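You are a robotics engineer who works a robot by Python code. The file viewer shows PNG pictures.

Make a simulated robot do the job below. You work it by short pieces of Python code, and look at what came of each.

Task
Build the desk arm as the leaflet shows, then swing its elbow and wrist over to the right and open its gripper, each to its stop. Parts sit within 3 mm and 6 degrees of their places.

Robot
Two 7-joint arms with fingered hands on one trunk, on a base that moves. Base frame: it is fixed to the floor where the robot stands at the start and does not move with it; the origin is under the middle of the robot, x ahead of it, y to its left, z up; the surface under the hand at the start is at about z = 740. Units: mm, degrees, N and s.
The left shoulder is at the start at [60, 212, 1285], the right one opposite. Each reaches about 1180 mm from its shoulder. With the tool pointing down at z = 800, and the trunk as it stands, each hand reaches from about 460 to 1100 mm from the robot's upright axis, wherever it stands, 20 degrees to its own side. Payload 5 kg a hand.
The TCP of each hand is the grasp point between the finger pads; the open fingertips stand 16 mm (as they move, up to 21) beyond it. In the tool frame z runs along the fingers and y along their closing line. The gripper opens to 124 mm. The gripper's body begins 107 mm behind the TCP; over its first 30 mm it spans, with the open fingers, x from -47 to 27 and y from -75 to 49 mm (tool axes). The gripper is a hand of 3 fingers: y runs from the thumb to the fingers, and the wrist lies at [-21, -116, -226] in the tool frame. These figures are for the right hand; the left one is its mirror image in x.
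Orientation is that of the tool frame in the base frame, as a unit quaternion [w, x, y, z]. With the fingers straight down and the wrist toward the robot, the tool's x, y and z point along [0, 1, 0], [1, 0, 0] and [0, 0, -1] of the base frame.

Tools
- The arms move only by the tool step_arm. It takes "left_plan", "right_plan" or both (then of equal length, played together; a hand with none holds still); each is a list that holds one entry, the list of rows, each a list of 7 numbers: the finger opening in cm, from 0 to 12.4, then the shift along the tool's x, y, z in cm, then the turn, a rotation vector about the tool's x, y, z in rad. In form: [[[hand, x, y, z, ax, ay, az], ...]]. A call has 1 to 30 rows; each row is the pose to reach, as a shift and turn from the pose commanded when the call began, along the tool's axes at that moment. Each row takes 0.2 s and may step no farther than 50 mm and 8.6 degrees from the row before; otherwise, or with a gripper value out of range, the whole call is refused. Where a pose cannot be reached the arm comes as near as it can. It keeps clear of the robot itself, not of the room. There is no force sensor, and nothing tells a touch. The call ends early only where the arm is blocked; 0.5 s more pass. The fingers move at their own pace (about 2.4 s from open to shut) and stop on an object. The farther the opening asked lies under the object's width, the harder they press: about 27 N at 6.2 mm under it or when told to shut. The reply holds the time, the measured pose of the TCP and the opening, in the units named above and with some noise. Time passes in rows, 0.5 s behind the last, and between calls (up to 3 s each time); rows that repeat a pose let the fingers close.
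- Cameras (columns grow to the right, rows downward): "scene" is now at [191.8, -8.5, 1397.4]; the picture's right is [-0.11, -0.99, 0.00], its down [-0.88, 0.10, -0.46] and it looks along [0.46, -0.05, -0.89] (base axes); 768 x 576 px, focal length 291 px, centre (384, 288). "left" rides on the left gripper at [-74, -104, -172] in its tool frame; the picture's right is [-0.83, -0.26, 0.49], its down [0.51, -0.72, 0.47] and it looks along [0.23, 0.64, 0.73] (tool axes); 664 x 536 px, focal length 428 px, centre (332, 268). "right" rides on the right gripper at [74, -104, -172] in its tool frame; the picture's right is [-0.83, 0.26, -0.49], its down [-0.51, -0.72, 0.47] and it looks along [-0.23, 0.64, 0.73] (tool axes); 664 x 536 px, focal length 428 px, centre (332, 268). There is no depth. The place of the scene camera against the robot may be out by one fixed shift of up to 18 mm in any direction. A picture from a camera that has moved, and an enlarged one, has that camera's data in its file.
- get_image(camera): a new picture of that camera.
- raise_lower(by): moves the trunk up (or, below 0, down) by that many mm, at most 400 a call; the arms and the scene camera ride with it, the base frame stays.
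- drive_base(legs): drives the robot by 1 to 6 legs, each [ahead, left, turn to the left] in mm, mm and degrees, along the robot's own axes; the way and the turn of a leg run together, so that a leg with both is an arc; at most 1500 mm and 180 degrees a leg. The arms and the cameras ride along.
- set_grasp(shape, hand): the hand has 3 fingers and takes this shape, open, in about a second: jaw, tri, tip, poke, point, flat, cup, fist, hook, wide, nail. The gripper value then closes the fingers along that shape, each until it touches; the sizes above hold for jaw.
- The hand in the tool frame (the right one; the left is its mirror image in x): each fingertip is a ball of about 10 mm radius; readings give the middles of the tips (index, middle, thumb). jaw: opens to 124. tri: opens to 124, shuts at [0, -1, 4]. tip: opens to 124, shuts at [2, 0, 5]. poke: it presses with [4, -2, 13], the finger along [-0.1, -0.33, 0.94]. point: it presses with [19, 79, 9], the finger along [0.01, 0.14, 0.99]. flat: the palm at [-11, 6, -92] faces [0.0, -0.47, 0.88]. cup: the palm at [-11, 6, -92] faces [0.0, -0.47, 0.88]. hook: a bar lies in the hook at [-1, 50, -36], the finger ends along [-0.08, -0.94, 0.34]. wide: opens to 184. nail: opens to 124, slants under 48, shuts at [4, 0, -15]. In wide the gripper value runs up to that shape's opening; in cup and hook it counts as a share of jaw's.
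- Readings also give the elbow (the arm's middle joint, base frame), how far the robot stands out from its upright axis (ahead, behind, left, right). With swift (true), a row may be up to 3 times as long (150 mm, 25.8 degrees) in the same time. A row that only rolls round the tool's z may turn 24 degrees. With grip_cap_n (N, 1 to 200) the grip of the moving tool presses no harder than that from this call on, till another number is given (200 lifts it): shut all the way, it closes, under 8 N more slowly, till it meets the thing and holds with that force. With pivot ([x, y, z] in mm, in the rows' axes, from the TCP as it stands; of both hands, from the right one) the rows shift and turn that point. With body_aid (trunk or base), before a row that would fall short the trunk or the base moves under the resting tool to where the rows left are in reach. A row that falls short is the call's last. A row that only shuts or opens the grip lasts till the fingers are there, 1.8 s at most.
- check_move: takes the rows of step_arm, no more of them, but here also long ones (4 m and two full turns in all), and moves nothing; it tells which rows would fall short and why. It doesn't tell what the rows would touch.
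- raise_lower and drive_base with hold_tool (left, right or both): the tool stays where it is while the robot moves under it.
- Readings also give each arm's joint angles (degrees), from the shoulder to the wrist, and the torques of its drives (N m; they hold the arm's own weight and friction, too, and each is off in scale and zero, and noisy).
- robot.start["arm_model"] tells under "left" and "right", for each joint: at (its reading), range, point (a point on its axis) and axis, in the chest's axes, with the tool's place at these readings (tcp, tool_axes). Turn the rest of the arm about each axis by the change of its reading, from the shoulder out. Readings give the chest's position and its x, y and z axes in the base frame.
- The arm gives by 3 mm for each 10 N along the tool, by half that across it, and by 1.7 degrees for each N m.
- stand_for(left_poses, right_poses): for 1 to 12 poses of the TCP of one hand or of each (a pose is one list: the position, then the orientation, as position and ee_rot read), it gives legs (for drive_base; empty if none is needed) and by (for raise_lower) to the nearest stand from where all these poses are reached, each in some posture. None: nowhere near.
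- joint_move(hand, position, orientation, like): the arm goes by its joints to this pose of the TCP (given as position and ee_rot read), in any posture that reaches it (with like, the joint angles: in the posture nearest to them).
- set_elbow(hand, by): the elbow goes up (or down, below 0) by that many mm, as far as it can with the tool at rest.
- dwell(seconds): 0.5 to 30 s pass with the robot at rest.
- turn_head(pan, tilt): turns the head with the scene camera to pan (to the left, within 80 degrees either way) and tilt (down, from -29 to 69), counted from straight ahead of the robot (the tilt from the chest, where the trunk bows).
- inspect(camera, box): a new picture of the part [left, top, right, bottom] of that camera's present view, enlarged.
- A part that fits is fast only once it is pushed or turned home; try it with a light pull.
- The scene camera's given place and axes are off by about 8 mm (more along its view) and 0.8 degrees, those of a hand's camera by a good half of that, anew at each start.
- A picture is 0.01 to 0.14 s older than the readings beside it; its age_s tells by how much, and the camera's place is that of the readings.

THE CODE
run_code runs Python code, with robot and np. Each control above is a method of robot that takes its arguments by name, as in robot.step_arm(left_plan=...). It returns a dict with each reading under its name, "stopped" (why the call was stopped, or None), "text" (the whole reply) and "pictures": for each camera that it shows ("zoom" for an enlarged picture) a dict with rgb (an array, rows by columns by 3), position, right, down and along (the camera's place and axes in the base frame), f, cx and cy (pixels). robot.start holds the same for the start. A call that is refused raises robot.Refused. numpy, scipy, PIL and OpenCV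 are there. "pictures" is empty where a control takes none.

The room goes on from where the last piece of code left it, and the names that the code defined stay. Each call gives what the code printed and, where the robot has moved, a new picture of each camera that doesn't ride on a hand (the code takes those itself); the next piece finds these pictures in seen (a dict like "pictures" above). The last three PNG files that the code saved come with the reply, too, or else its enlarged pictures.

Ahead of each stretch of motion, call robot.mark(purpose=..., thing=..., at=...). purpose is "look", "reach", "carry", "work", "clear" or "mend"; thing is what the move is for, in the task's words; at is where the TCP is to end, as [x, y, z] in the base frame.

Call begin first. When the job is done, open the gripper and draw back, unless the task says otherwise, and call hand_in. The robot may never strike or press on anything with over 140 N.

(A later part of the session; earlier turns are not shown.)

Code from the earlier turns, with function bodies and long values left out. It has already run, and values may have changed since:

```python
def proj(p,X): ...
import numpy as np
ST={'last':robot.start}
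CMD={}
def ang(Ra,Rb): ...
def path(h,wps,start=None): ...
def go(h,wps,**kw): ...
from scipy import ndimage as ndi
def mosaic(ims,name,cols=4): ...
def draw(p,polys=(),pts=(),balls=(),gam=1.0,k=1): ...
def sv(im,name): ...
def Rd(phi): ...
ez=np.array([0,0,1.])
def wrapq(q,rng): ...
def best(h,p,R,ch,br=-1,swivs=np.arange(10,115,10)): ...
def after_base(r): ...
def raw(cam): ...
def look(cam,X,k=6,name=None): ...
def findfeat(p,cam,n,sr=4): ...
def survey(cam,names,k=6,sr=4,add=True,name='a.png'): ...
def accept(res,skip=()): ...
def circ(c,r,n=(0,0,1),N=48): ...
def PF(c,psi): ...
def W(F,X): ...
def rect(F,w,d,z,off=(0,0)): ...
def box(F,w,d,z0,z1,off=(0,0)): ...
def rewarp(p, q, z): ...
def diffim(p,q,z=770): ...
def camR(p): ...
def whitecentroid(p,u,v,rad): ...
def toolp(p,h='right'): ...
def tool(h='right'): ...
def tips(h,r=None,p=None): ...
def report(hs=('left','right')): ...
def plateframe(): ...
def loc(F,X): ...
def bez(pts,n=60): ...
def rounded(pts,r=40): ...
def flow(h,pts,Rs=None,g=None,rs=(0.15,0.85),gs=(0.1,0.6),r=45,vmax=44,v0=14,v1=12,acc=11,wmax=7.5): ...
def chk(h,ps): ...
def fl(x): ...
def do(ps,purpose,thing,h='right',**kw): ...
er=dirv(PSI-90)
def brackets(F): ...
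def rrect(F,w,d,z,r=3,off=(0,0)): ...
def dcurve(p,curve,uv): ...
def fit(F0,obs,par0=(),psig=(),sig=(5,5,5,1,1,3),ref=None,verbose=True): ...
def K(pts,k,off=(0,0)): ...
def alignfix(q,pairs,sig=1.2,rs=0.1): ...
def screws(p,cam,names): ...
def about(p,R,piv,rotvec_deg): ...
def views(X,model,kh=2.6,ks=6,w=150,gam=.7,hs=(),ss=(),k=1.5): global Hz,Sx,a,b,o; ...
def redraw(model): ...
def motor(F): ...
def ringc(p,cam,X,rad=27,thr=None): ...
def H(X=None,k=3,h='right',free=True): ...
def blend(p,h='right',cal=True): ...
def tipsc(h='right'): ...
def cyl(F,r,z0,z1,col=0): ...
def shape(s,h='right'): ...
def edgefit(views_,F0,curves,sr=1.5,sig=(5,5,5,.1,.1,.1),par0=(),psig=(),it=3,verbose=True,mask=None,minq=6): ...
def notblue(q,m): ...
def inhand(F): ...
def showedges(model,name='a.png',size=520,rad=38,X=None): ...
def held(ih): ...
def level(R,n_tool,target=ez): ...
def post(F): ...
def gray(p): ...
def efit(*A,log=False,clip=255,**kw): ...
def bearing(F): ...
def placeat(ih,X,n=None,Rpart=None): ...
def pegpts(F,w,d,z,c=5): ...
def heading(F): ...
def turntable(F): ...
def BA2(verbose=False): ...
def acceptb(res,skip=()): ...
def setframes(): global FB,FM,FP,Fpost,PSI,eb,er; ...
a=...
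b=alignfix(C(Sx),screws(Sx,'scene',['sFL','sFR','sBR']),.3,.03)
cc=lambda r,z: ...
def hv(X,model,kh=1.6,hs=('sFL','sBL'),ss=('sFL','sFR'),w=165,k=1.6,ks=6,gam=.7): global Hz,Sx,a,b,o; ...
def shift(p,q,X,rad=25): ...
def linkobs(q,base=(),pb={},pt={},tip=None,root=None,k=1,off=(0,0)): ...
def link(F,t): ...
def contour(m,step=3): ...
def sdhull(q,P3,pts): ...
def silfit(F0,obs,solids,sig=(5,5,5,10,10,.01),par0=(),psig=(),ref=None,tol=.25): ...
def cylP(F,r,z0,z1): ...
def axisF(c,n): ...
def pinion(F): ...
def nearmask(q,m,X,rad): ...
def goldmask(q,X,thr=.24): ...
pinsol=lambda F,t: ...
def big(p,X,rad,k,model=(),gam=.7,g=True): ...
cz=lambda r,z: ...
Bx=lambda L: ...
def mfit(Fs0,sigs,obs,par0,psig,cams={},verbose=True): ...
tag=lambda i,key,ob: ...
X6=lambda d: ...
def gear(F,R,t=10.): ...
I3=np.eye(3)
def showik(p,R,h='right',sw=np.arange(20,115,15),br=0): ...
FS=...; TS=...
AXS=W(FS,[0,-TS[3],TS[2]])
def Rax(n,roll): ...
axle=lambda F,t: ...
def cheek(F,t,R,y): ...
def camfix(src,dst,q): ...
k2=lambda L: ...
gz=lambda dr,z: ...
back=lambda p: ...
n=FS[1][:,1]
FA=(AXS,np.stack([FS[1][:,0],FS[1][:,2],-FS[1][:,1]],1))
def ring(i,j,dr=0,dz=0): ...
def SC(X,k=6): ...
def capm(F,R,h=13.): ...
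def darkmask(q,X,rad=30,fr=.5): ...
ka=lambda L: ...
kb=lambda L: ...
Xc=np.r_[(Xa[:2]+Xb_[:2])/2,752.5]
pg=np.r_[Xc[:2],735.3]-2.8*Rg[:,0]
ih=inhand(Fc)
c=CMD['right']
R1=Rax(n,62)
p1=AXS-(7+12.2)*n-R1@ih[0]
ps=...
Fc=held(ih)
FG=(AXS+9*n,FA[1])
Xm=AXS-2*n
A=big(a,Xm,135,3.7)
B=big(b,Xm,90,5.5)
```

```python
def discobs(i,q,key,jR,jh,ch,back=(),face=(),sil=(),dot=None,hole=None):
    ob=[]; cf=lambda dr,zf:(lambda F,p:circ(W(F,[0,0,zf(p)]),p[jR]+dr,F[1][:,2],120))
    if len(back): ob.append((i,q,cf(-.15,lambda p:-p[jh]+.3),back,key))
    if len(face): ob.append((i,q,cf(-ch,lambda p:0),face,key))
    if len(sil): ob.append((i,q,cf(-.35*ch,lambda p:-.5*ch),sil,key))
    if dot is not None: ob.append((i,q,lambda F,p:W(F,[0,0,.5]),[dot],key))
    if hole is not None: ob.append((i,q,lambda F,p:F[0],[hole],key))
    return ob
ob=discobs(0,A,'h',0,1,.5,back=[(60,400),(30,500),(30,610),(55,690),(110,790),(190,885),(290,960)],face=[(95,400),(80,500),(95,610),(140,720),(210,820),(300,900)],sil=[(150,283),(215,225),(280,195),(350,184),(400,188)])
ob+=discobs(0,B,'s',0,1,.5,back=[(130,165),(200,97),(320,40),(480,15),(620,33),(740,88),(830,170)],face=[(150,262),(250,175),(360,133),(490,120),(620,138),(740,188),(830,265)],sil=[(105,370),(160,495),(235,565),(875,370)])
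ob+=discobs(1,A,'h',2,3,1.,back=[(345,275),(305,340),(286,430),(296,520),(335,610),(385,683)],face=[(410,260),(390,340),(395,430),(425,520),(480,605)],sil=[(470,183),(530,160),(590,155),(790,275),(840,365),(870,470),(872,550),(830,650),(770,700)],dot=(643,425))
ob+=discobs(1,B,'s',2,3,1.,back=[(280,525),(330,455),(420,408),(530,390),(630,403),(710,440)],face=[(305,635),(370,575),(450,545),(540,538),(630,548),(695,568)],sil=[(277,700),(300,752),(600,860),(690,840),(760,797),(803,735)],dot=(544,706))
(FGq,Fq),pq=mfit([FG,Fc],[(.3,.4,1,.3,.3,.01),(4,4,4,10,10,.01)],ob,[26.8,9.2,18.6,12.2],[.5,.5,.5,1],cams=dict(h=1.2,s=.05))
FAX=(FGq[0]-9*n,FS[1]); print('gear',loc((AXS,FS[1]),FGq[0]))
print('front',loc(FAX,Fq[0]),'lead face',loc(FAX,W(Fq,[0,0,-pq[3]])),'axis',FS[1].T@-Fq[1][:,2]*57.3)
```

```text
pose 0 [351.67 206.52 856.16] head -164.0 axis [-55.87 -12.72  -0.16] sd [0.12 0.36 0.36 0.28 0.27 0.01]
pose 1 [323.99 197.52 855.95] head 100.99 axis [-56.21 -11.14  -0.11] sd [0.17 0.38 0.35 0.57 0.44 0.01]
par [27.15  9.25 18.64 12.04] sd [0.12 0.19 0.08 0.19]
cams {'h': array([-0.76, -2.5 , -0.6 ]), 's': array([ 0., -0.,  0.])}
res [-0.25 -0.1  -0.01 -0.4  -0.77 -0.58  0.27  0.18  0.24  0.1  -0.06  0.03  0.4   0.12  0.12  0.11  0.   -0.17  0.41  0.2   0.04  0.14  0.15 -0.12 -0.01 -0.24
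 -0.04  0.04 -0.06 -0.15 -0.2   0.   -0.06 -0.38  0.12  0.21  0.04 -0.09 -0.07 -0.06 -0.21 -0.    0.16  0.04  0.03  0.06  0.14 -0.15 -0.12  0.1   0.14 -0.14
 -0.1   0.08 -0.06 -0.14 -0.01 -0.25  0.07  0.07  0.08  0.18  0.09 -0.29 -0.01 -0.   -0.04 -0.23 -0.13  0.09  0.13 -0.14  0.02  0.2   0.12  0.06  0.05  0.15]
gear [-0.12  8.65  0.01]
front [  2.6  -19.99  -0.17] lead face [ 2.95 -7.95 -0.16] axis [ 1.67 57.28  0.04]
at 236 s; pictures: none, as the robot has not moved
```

```python
ih=inhand(Fq); ihl=inhand((W(Fq,[0,0,-pq[3]]),Fq[1])); AXg=FAX[0].copy()
pa,Ra=placeat(ihl,AXg-3*n,n=-n); print(pa,ang(Ra,CMD['right']['R']))
do(path('right',[dict(p=pa,R=Ra,n=2),dict(p=pa+7.5*n,v=2.5)]),'carry','large cap')
Fc=held(ih)
hv(Fc[0]+12*n,capm(Fc,18.7,12.1)+gear(FG,26.8,9.2)[:1],kh=2,hs=(),ss=(),w=150,gam=.55); print(ST['last']['right_fingertips'])
```

```text
[344.1  209.02 858.86] 1.6730174210856252
every row is in reach
right tcp [347.25 210.21 862.48] err [-4.17 -0.49  3.61] (read [-4.41 -1.39  1.13] ) aerr [ 0.09 -0.23  0.08] w 30.0 q [  88.   35. -112.  118.  -30.  -56.  -10.]
[[3.6, 23.9, -14.1], [-11.9, -3.4, -71.5], [2.5, -26.6, -16.4]]
at 238 s; pictures: scene, a.png, b.png
```

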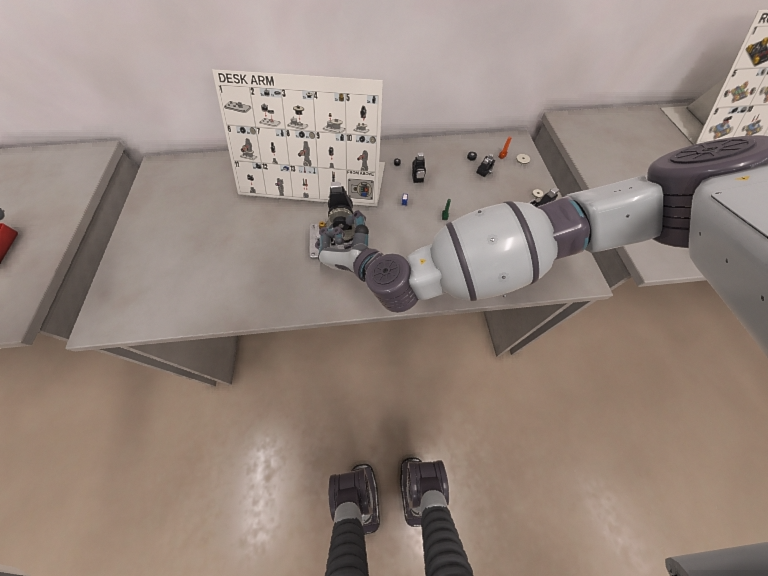

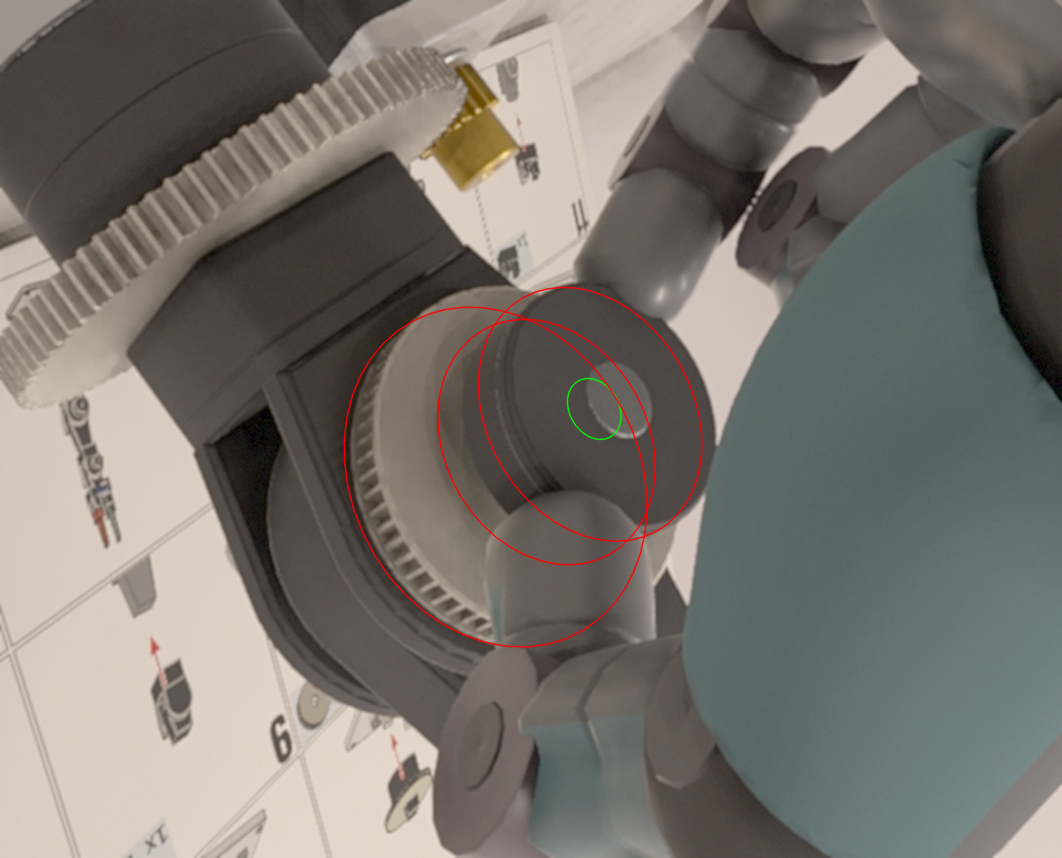

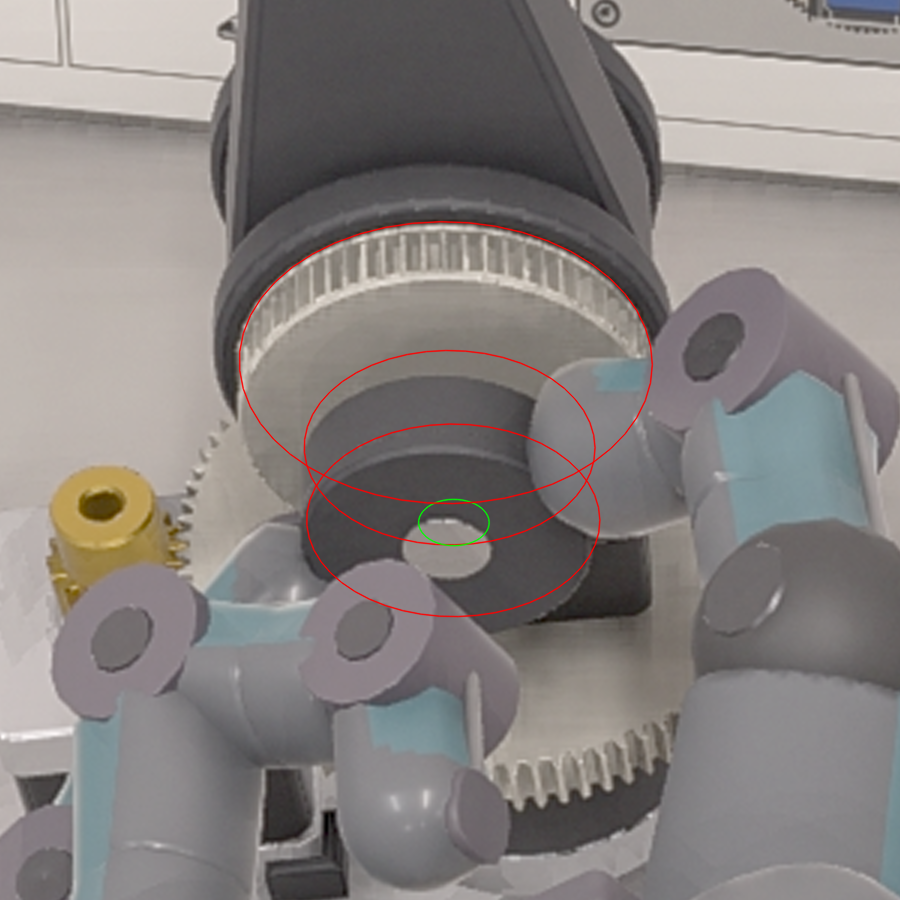

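```python
Xm=AXS+1*n
A=big(a,Xm,135,3.7); B=big(b,Xm,90,5.5)
sv(draw(A,[],gam=.5),'a.png'); sv(draw(B,[],gam=.6),'b.png')
```

```text
at 238 s; pictures: a.png, b.png
```

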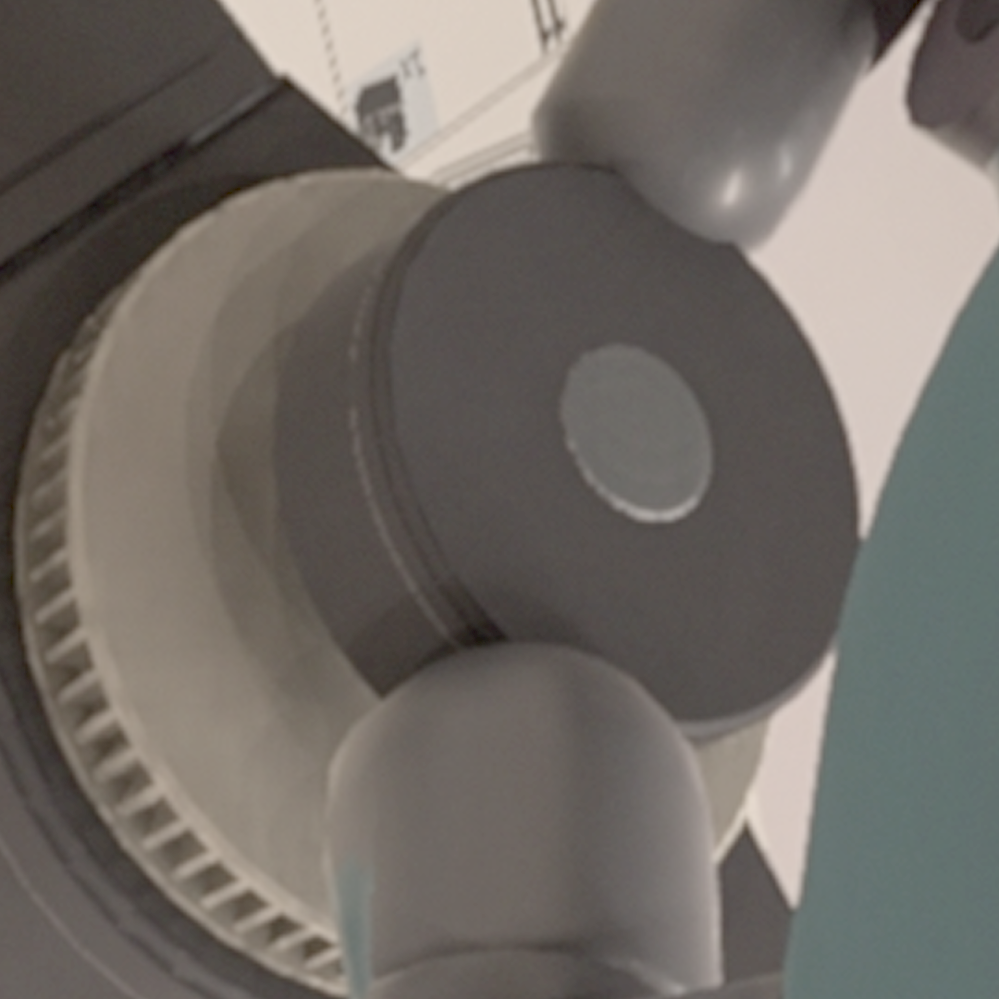

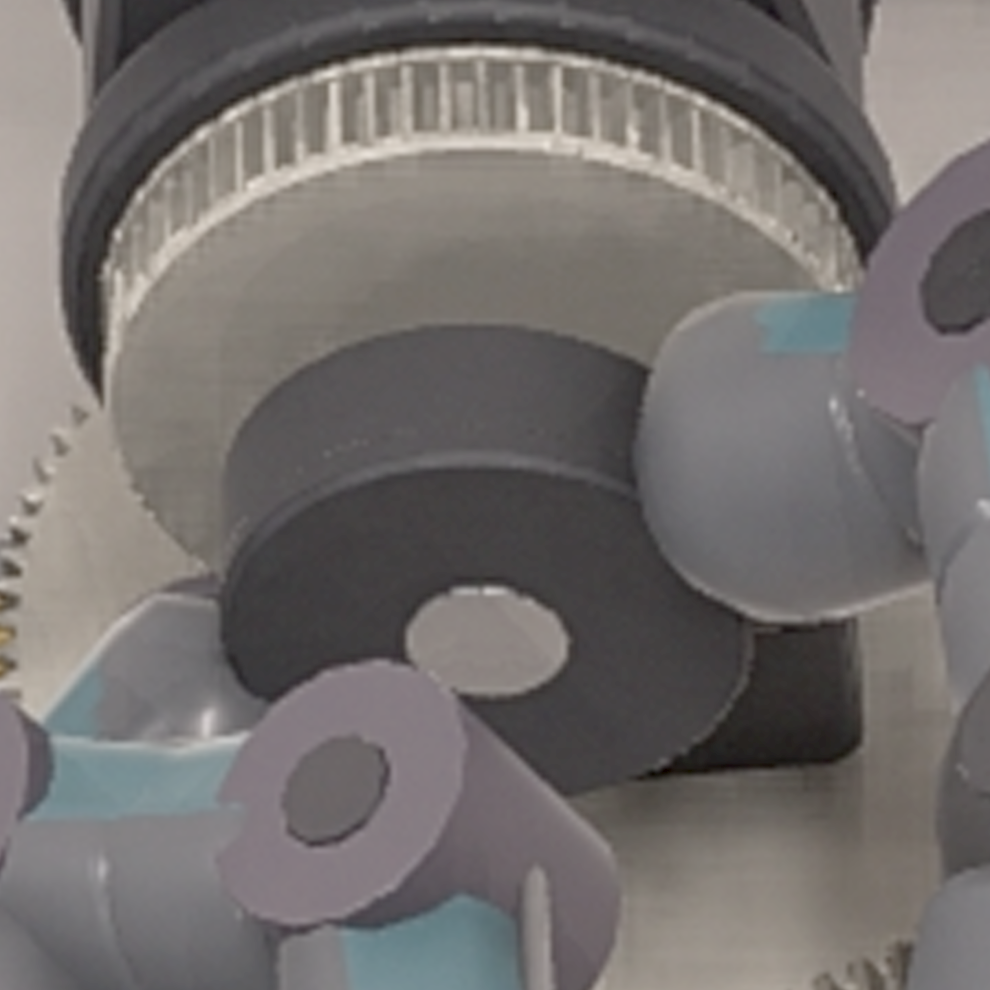

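```python
ob=discobs(0,A,'h',0,1,.5,back=[(45,400),(18,500),(18,600),(45,690),(100,790),(180,885),(280,965)],face=[(100,370),(82,470),(90,590),(135,710),(205,815),(300,905)],sil=[(135,250),(200,205),(270,178),(340,168),(400,174),(767,735),(745,815)])
ob+=discobs(0,B,'s',0,1,.5,back=[(130,193),(200,125),(320,68),(480,44),(620,61),(740,116),(830,198)],face=[(150,290),(250,203),(360,162),(490,148),(620,166),(740,216),(820,282)],sil=[(105,390),(140,500),(200,572)])
ob+=discobs(1,A,'h',2,3,1.,back=[(330,280),(290,345),(273,440),(283,530),(322,620),(375,690)],face=[(415,260),(396,340),(400,430),(428,520),(485,610)],sil=[(460,192),(520,168),(580,164),(770,280),(822,365),(853,470),(858,550),(820,670),(760,718)],dot=(637,433))
ob+=discobs(1,B,'s',2,3,1.,back=[(228,455),(275,388),(365,340),(475,323),(570,335),(650,367)],face=[(250,565),(315,505),(395,474),(485,467),(570,477),(635,498)],sil=[(220,630),(245,688),(570,796),(660,770),(720,720),(748,660)],dot=(487,641))
(FGq,Fq),pq=mfit([FG,Fc],[(.3,.4,1,.3,.3,.01),(4,4,6,10,10,.01)],ob,[27.1,9.25,18.64,12.05],[.2,.2,.1,.2],cams=dict(h=1.5,s=.05))
FAX=(FGq[0]-8.7*n,FS[1]); print('gear',loc((AXS,FS[1]),FGq[0]))
print('front',loc(FAX,Fq[0]),'lead face',loc(FAX,W(Fq,[0,0,-pq[3]])),'axis',FS[1].T@-Fq[1][:,2]*57.3)
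```

```text
pose 0 [351.69 206.68 856.16] head -119.82 axis [-55.86 -12.76  -0.01] sd [0.14 0.36 0.36 0.26 0.27 0.01]
pose 1 [331.18 202.75 856.68] head 102.6 axis [-56.37 -10.2    1.2 ] sd [0.17 0.37 0.35 0.57 0.44 0.01]
par [27.13  9.3  18.64 12.26] sd [0.1  0.14 0.07 0.16]
cams {'h': array([-1.77, -2.31, -0.53]), 's': array([ 0., -0.,  0.])}
res [-0.23 -0.05  0.08 -0.3  -0.73 -0.77 -0.06 -0.1  -0.1   0.08 -0.02  0.04  0.41  1.38  0.71  0.27  0.04 -0.24 -0.25  0.2   0.38  0.18  0.04  0.09  0.22  0.01
  0.18 -0.26 -0.05 -0.03 -0.03 -0.08 -0.08  0.08 -0.11 -0.33  0.14  0.2   0.14  0.11  0.23  0.09 -0.04 -0.05 -0.22 -0.15 -0.03  0.04 -0.15 -0.17  0.03  0.1
 -0.03 -0.21 -0.15  0.15  0.12  0.1  -0.23  0.17  0.04 -0.05 -0.    0.   -0.04 -0.06 -0.19 -0.15 -0.23 -0.07  0.17  0.33  0.06 -0.09  0.19 -0.   -0.12  0.12
  0.11]
gear [-0.27  8.71  0.01]
front [ -0.74 -12.18   0.54] lead face [-0.18  0.07  0.27] axis [ 2.63 57.23 -1.26]
at 238 s; pictures: none, as the robot has not moved
```

```python
def shifted(q,d): z=dict(q); z['position']=q['position']+np.array(d); return z
A3=shifted(A,[-1.77,-2.31,-.53])
md=gear(FGq,pq[0],pq[1])+capm(Fq,pq[2],pq[3])
sv(draw(A3,md,gam=.5),'a.png'); sv(draw(B,md,gam=.6),'b.png')
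print(ST['last']['right_joint torques'])
```

```text
[33.78, 2.04, 16.49, 5.24, -1.66, -0.41, -0.05]
at 238 s; pictures: a.png, b.png
```

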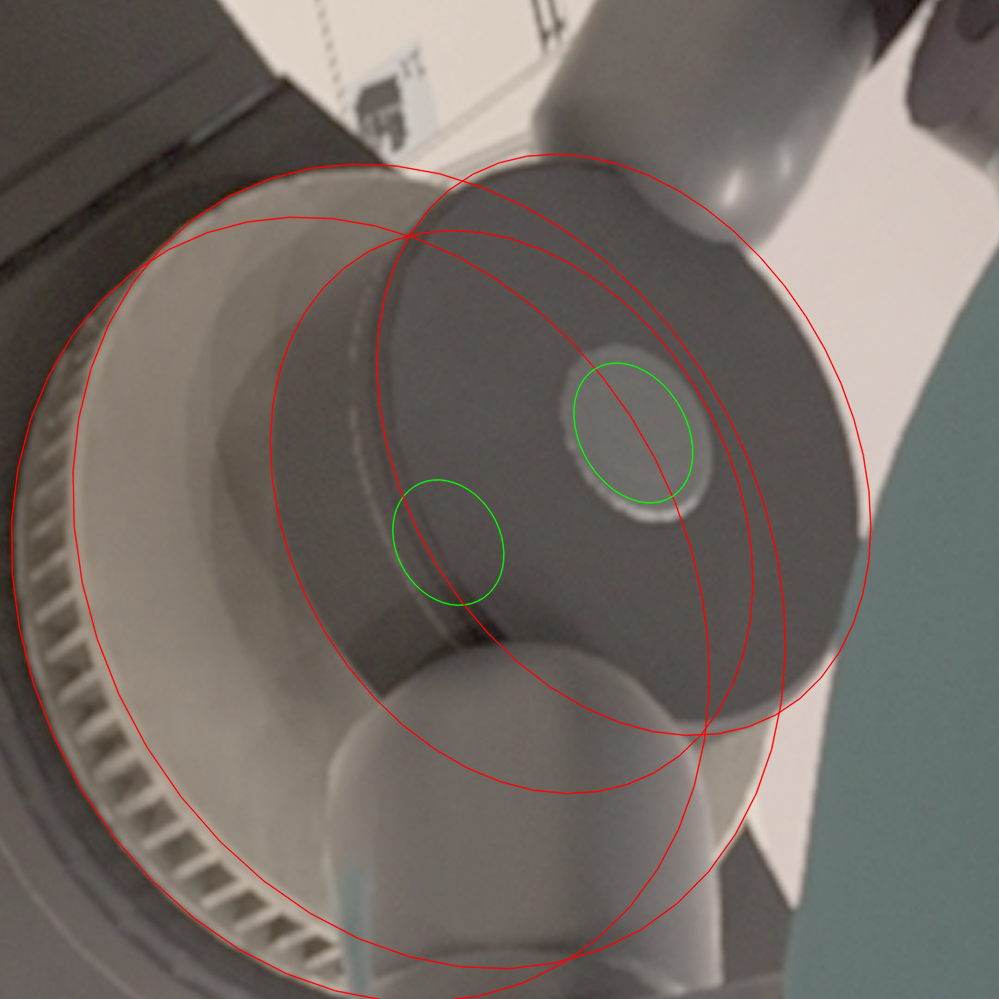

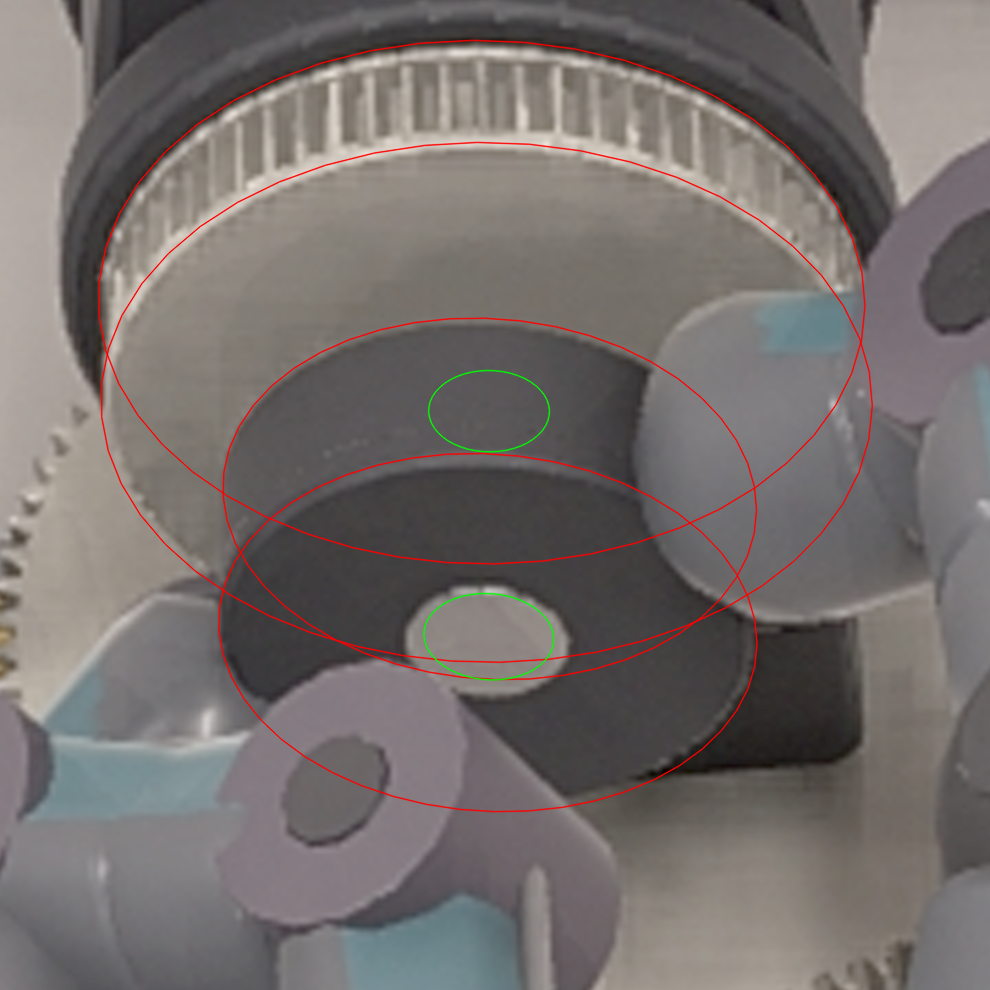

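```python
c=CMD['right']; p0=c['p'].copy(); d=.55*er-.7*ez
do(path('right',[dict(p=p0-4.6*n+d*.5,n=1),dict(p=p0-4.6*n+d,n=1),dict(p=p0+d,n=3)]),'work','large cap')
Fc=held(ih)
hv(Fc[0]+12*n,capm(Fc,18.7,12.1)+gear(FG,26.8,9.2)[:1],kh=2,hs=(),ss=(),w=150,gam=.55); print(ST['last']['right_fingertips'])
```

```text
every row is in reach
right tcp [351.82 210.45 860.42] err [0.29 0.29 2.25] (read [ 0.37 -0.16  0.83] ) aerr [ 0.14 -0.22  0.02] w 29.5 q [  88.   35. -112.  117.  -30.  -55.  -10.]
[[3.6, 23.9, -14.1], [-11.9, -3.4, -71.5], [2.5, -27.3, -16.3]]
at 239 s; pictures: scene, a.png, b.png
```

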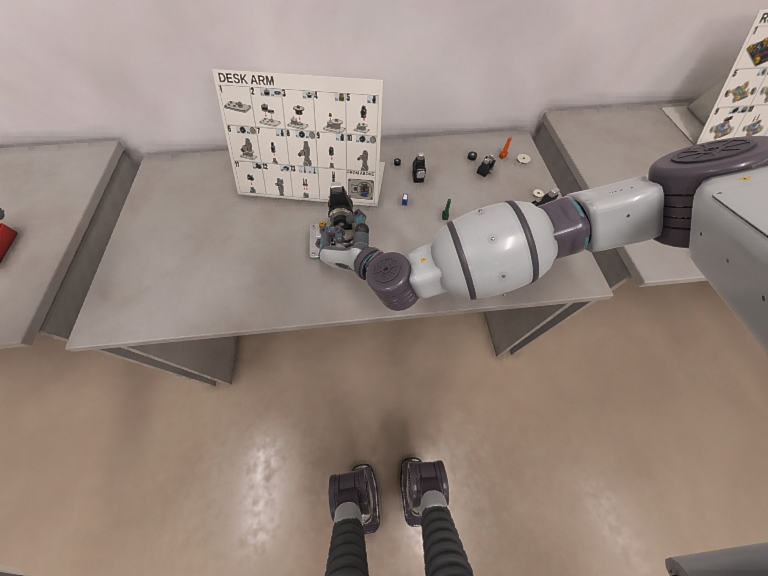

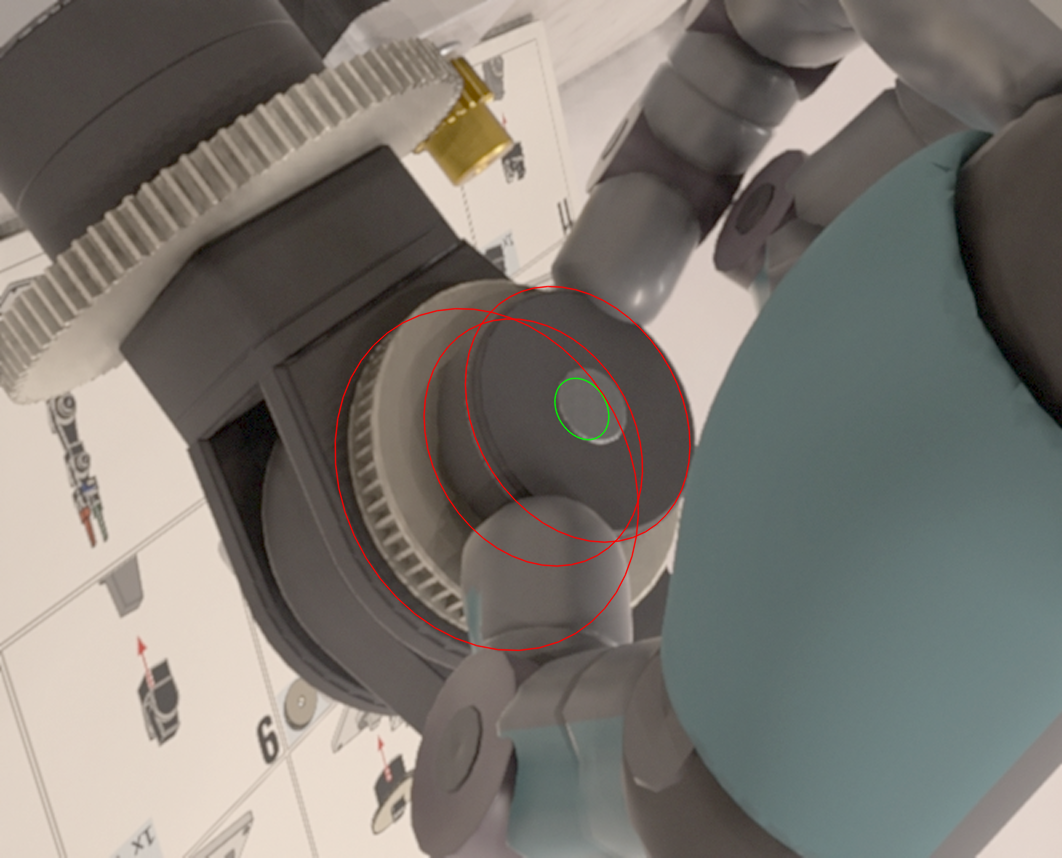

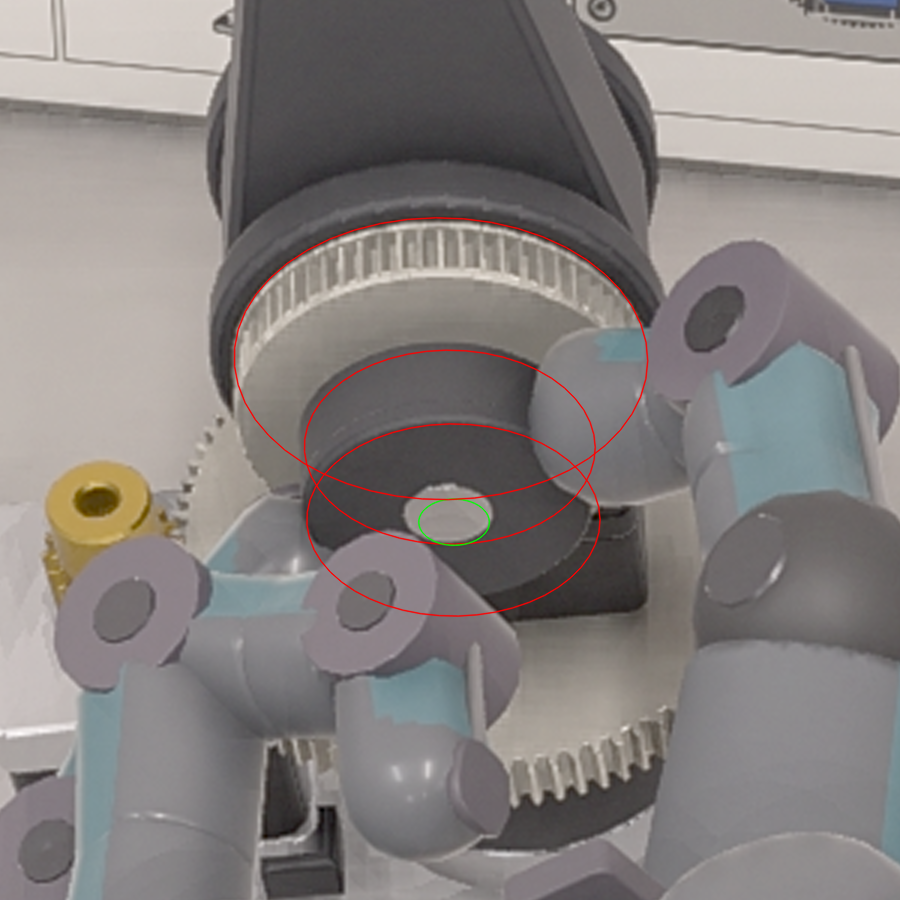

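```python
Sa=SC(AXS); p0=CMD['right']['p'].copy(); Xd=Fc[0].copy()
def dotpos(q,X0,nn=None):
    """where on the axle line the cap's dot lies (mm in from X0), from its centroid"""
    u,v=proj(q,X0); g=q['rgb'].astype(float).mean(2); yy,xx=np.mgrid[:g.shape[0],:g.shape[1]]
    lab,_=ndi.label((g>.5*(g[int(v)-2:int(v)+3,int(u)-2:int(u)+3].mean()+45))&(np.hypot(xx-u,yy-v)<26)); m=lab==lab[int(v),int(u)]
    uv=np.array([xx[m].mean()+.5,yy[m].mean()+.5]); return uv-proj(q,X0),int(m.sum())
print(dotpos(Sa,Xd))
do(path('right',[dict(p=p0+6*n,v=3)]),'work','large cap'); Sb=SC(AXS); print(dotpos(Sb,Xd+2*n),ST['last']['right_fingertips'])
do(path('right',[dict(p=p0+12*n,v=3)]),'work','large cap'); Sc=SC(AXS); print(dotpos(Sc,Xd+2*n),ST['last']['right_fingertips'])
print('px per mm',proj(Sa,Xd+n)-proj(Sa,Xd))
mosaic([draw(big(q,AXS+2*n,85,3),[],gam=.6) for q in (Sa,Sb,Sc)],'a.png')
sv(draw(H(AXS,3),[],gam=.5,k=1.4),'b.png')
```

```text
(array([-1.88, -2.84]), 426)
every row is in reach
right tcp [353.88 211.3  862.18] err [-3.51 -0.2   4.01] (read [-3.78 -1.7   0.43] ) aerr [-0.03 -0.16  0.15] w 29.9 q [  89.   35. -112.  117.  -30.  -55.  -10.]
(array([-7.94,  2.08]), 768) [[3.6, 23.9, -14.1], [-11.9, -3.4, -71.5], [2.5, -27.3, -16.3]]
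every row is in reach
right tcp [354.6  211.52 861.9 ] err [-8.63 -1.31  3.71] (read [-8.33 -1.33  1.52] ) aerr [ 0.   -0.08  0.08] w 30.8 q [  89.   34. -112.  116.  -30.  -54.   -9.]
(array([-7.66,  2.19]), 780) [[4.1, 23.8, -15.4], [-11.9, -3.4, -71.5], [2.4, -27.1, -16.1]]
px per mm [-0.1  -2.02]
at 241 s; pictures: scene, a.png, b.png
```

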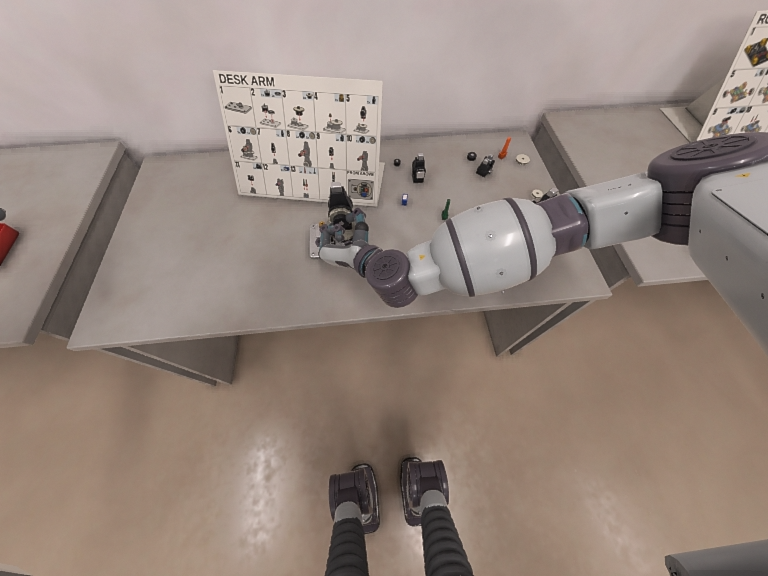

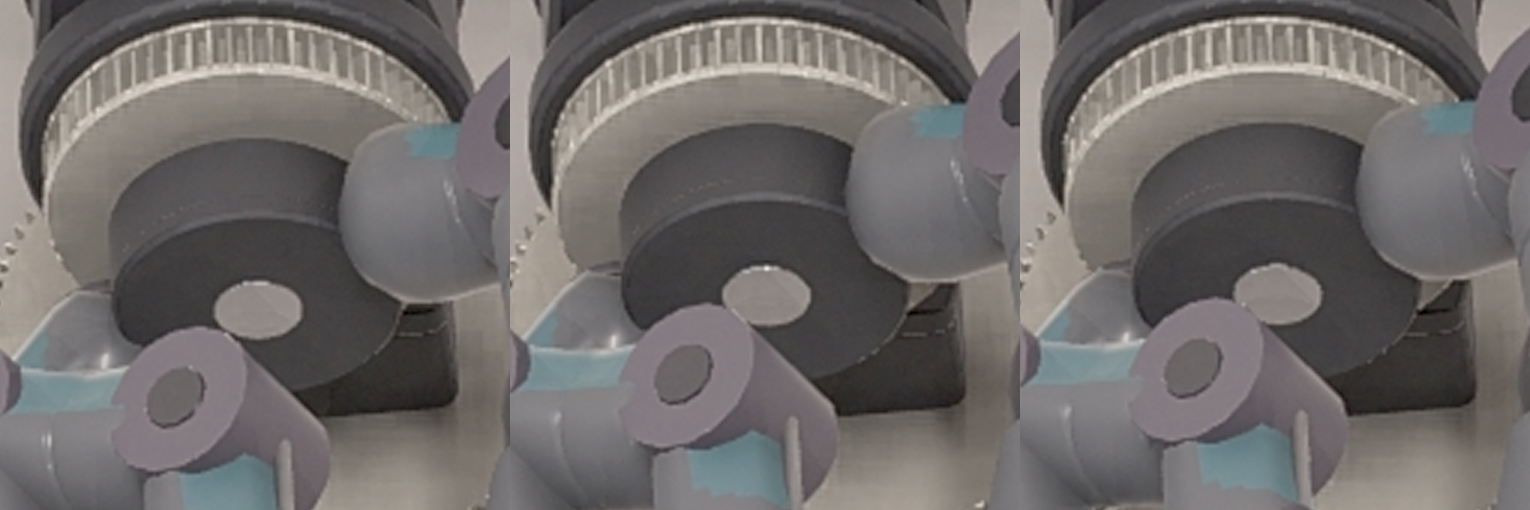

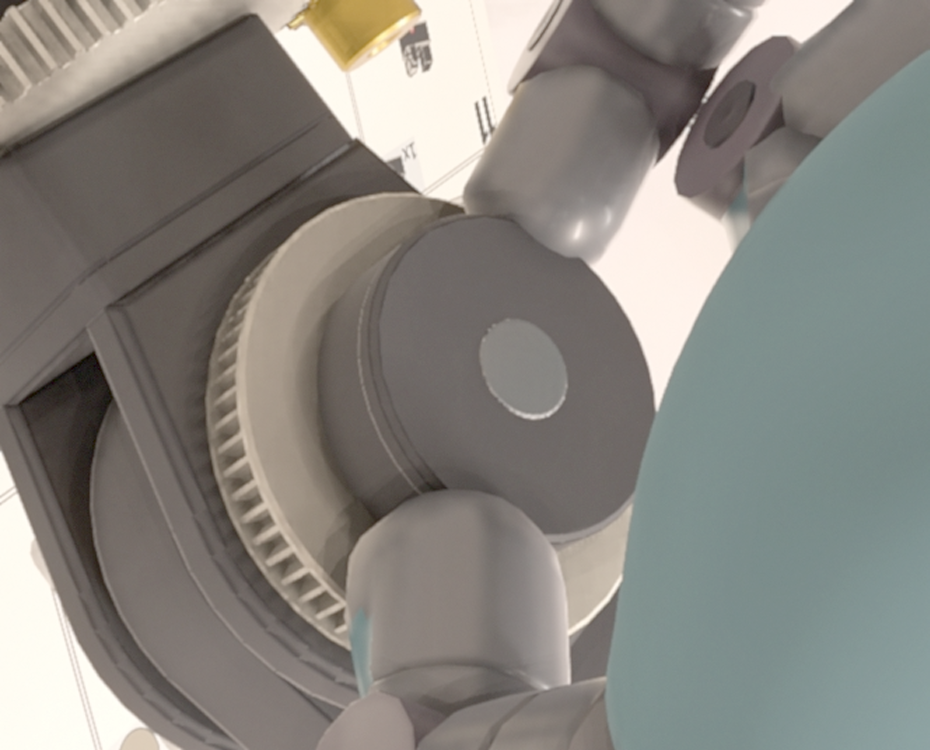

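```python
pn=p0+3*n
do(path('right',[dict(p=pn-3.5*n,v=4)]),'work','large cap'); Sd=SC(AXS); print(ST['last']['right_fingertips'])
Xr=AXS+8*n+[0,0,18]
for q in (Sa,Sb,Sd): print(shift(Sc,q,Xr-10*er,9))
mosaic([draw(big(q,AXS+2*n,85,3),[],gam=.6) for q in (Sc,Sd)],'a.png')
```

```text
every row is in reach
right tcp [353.21 211.18 858.99] err [2.16 1.14 0.82] (read [ 1.55 -1.05  2.23] ) aerr [ 0.09 -0.19  0.03] w 29.0 q [  88.   35. -112.  117.  -30.  -55.  -10.]
[[3.3, 24.4, -14.5], [-11.9, -3.4, -71.5], [2.9, -26.9, -16.3]]
(np.float64(3.0), np.float64(3.0), 0.87)
(np.float64(-1.75), np.float64(0.25), 0.98)
(np.float64(-1.0), np.float64(1.5), 0.98)
at 242 s; pictures: scene, a.png
```

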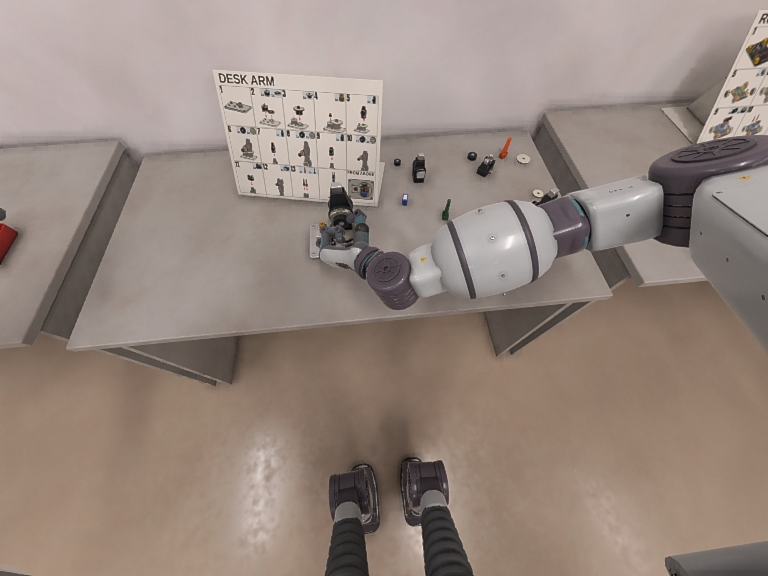

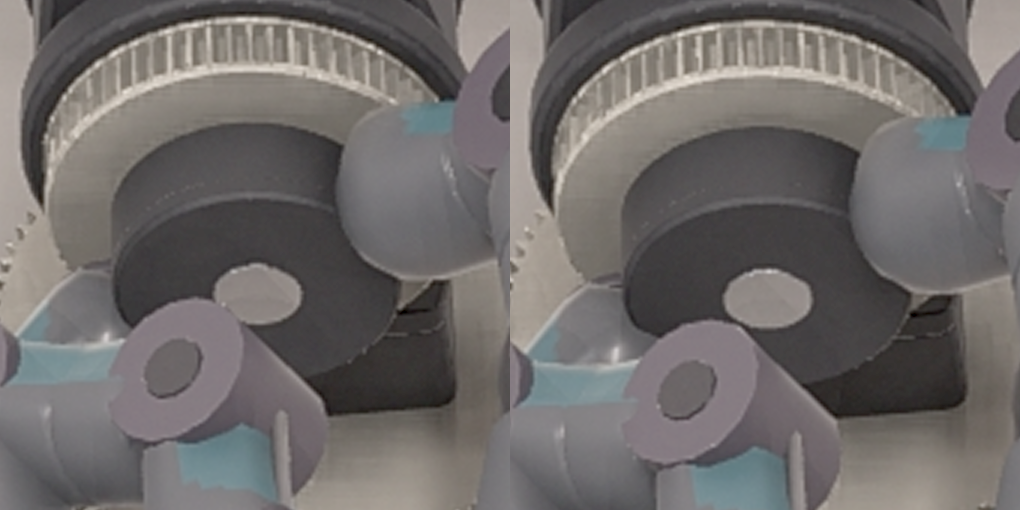

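```python
pq0=pn-1.5*n
robot.mark(purpose='work',thing='large cap',at=fl(pq0-2*n))
go('right',[dict(p=pq0,g=42,n=2),dict(p=pq0-16*n,v=8),dict(g=6,n=3),dict(p=pq0-9*n,n=2)],grip_cap_n=200); Se=SC(AXS); print(ST['last']['right_fingertips'])
go('right',[dict(p=pq0-2*n,n=3)]); Sf=SC(AXS); print(ST['last']['right_fingertips'])
for q in (Sd,Se,Sf): print(shift(Sc,q,Xr-10*er,9))
mosaic([draw(big(q,AXS+2*n,85,3),[],gam=.6) for q in (Sc,Se,Sf)],'a.png')
sv(draw(H(AXS,3),[],gam=.5,k=1.4),'b.png')
```

```text
right tcp [342.51 209.79 859.35] err [-1.71  1.31  1.19] (read [-2.92 -1.08  0.34] ) aerr [-0.01 -0.13  0.1 ] w 6.0 q [  88.   35. -112.  118.  -30.  -56.  -10.]
[[6.2, 13.3, -15.8], [-13.2, -4.0, -57.4], [3.2, -13.3, -15.2]]
right tcp [342.33 211.02 859.69] err [-8.71  0.97  1.52] (read [-8.45 -0.75 -0.97] ) aerr [0.11 0.14 0.09] w 8.0 q [  88.   35. -112.  118.  -30.  -56.  -10.]
[[6.2, 13.3, -15.8], [-13.2, -4.0, -57.4], [3.2, -13.7, -16.8]]
(np.float64(-1.0), np.float64(1.5), 0.98)
(np.float64(-0.25), np.float64(0.25), 0.99)
(np.float64(-0.25), np.float64(0.0), 0.99)
at 247 s; pictures: scene, a.png, b.png
```

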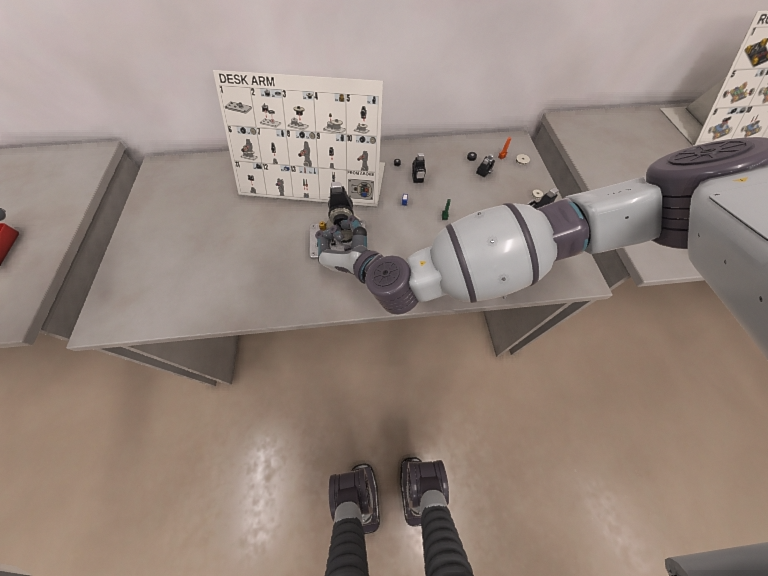

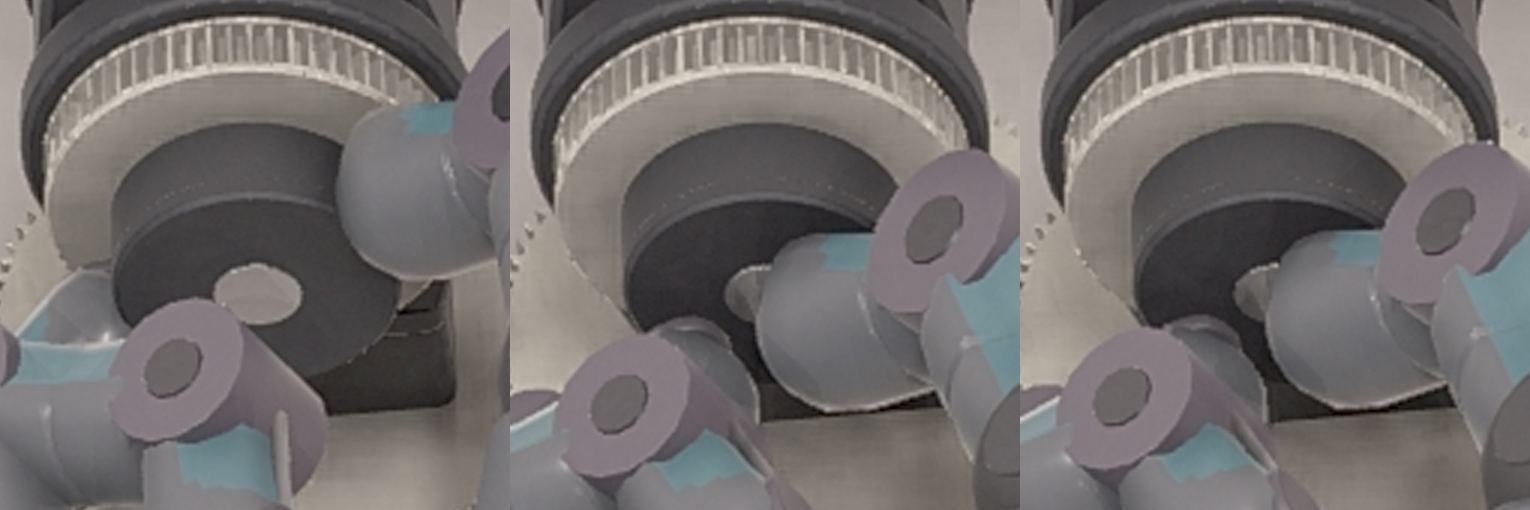

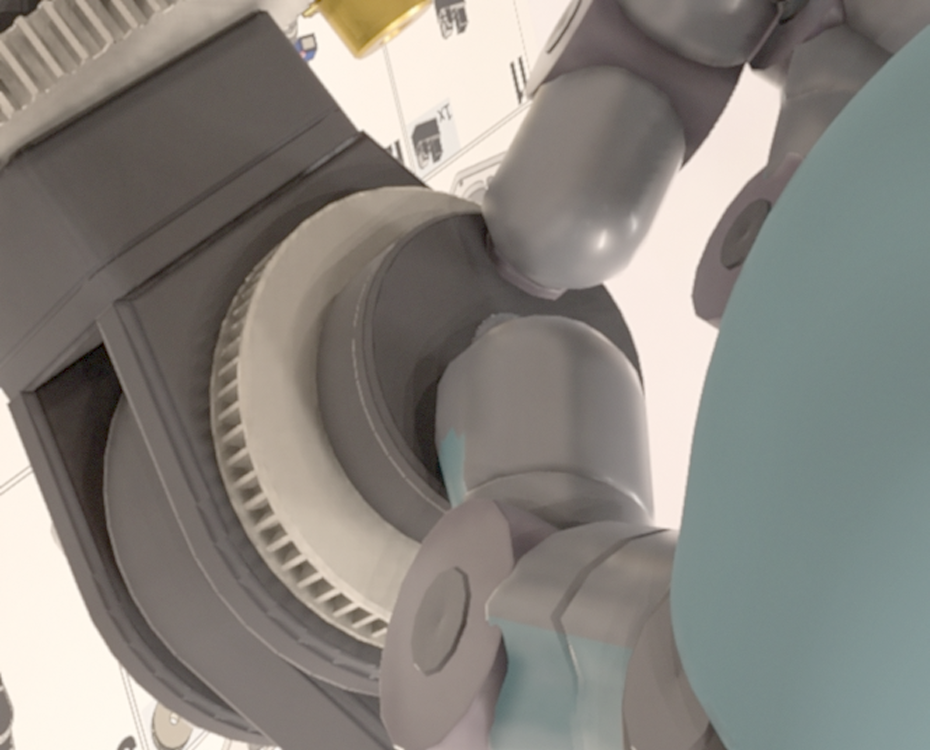

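```python
def edgeprof(q,X0,X1,w=4):
    """grey profile along the picture line between two world points"""
    u0,u1=proj(q,X0),proj(q,X1); t=np.linspace(0,1,int(np.linalg.norm(u1-u0)*8)); g=q['rgb'].astype(float).mean(2)
    return np.mean([ndi.map_coordinates(g,[u0[1]+t*(u1[1]-u0[1])-.5,u0[0]+t*(u1[0]-u0[0])-.5+dx],order=3) for dx in range(-w,w+1)],0)
def edgeat(q,X,d,L=2.5,w=4):
    """offset in mm along d of the strongest edge near X"""
    X=np.array(X,float); pr=edgeprof(q,X-L*d,X+L*d,w); gr=np.abs(np.gradient(ndi.gaussian_filter1d(pr,4))); i=gr[4:-4].argmax()+4; return round((i/(len(pr)-1)*2-1)*L,2)
for nm,q in dict(Sa=Sa,Sb=Sb,Sc=Sc,Sd=Sd,Se=Se,Sf=Sf).items():
    print(nm,'cap back',edgeat(q,AXS+7*n+18.5*ez,n,4),'gear back',edgeat(q,AXS+17.8*n+26.8*ez,n,2),'foot',edgeat(q,W(FS,[17,-19.7,0]),n,2,2))
```

```text
Sa cap back -1.8 gear back -0.39 foot -0.31
Sb cap back 1.17 gear back 0.19 foot 0.14
Sc cap back 0.89 gear back 0.06 foot 0.0
Sd cap back 0.47 gear back -0.52 foot -0.24
Se cap back 0.85 gear back 0.0 foot 0.0
Sf cap back 0.95 gear back 0.13 foot 0.07
at 247 s; pictures: none, as the robot has not moved
```

```python
c=CMD['right']
FE=PF([488.5,-296.5,740.3],41.6); TE=np.array([38,39,47,36,112,19,13,126,4.])
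ph=W(FE,[0,0,155]); Rg=Rd(41.6)
ps=flow('right',[c['p']-50*n,[340,20,900],[470,-250,925],ph],Rs=[Rg],g=60,gs=(.1,.6),rs=(.1,.8),r=45,v0=10,v1=10)
do(ps,'reach','elbow link')
r=shape('tri')
hv(W(FE,[0,0,70]),link(FE,TE),kh=1.6,hs=(),ss=(),ks=5,w=170,gam=.55)
He0,Se0=a,b
Ssh2=SC(W(FS,[0,0,110])); Ssh3=SC(W(FS,[0,-30,45]))
```

```text
every row is in reach
right tcp [ 486.71 -297.91  896.3 ] err [-1.79 -1.41  1.  ] (read [-1.9 -1.3  0.5] ) aerr [ 0.31 -0.1  -0.03] w 60.0 q [ 99.  80. -94. 100.  91. -36. -10.]
113.7 [[11.6, 67.7, 4.5], [-12.4, 67.8, 5.0], [1.1, -71.2, 2.1]] 252.6
at 255 s; pictures: scene, a.png, b.png
```

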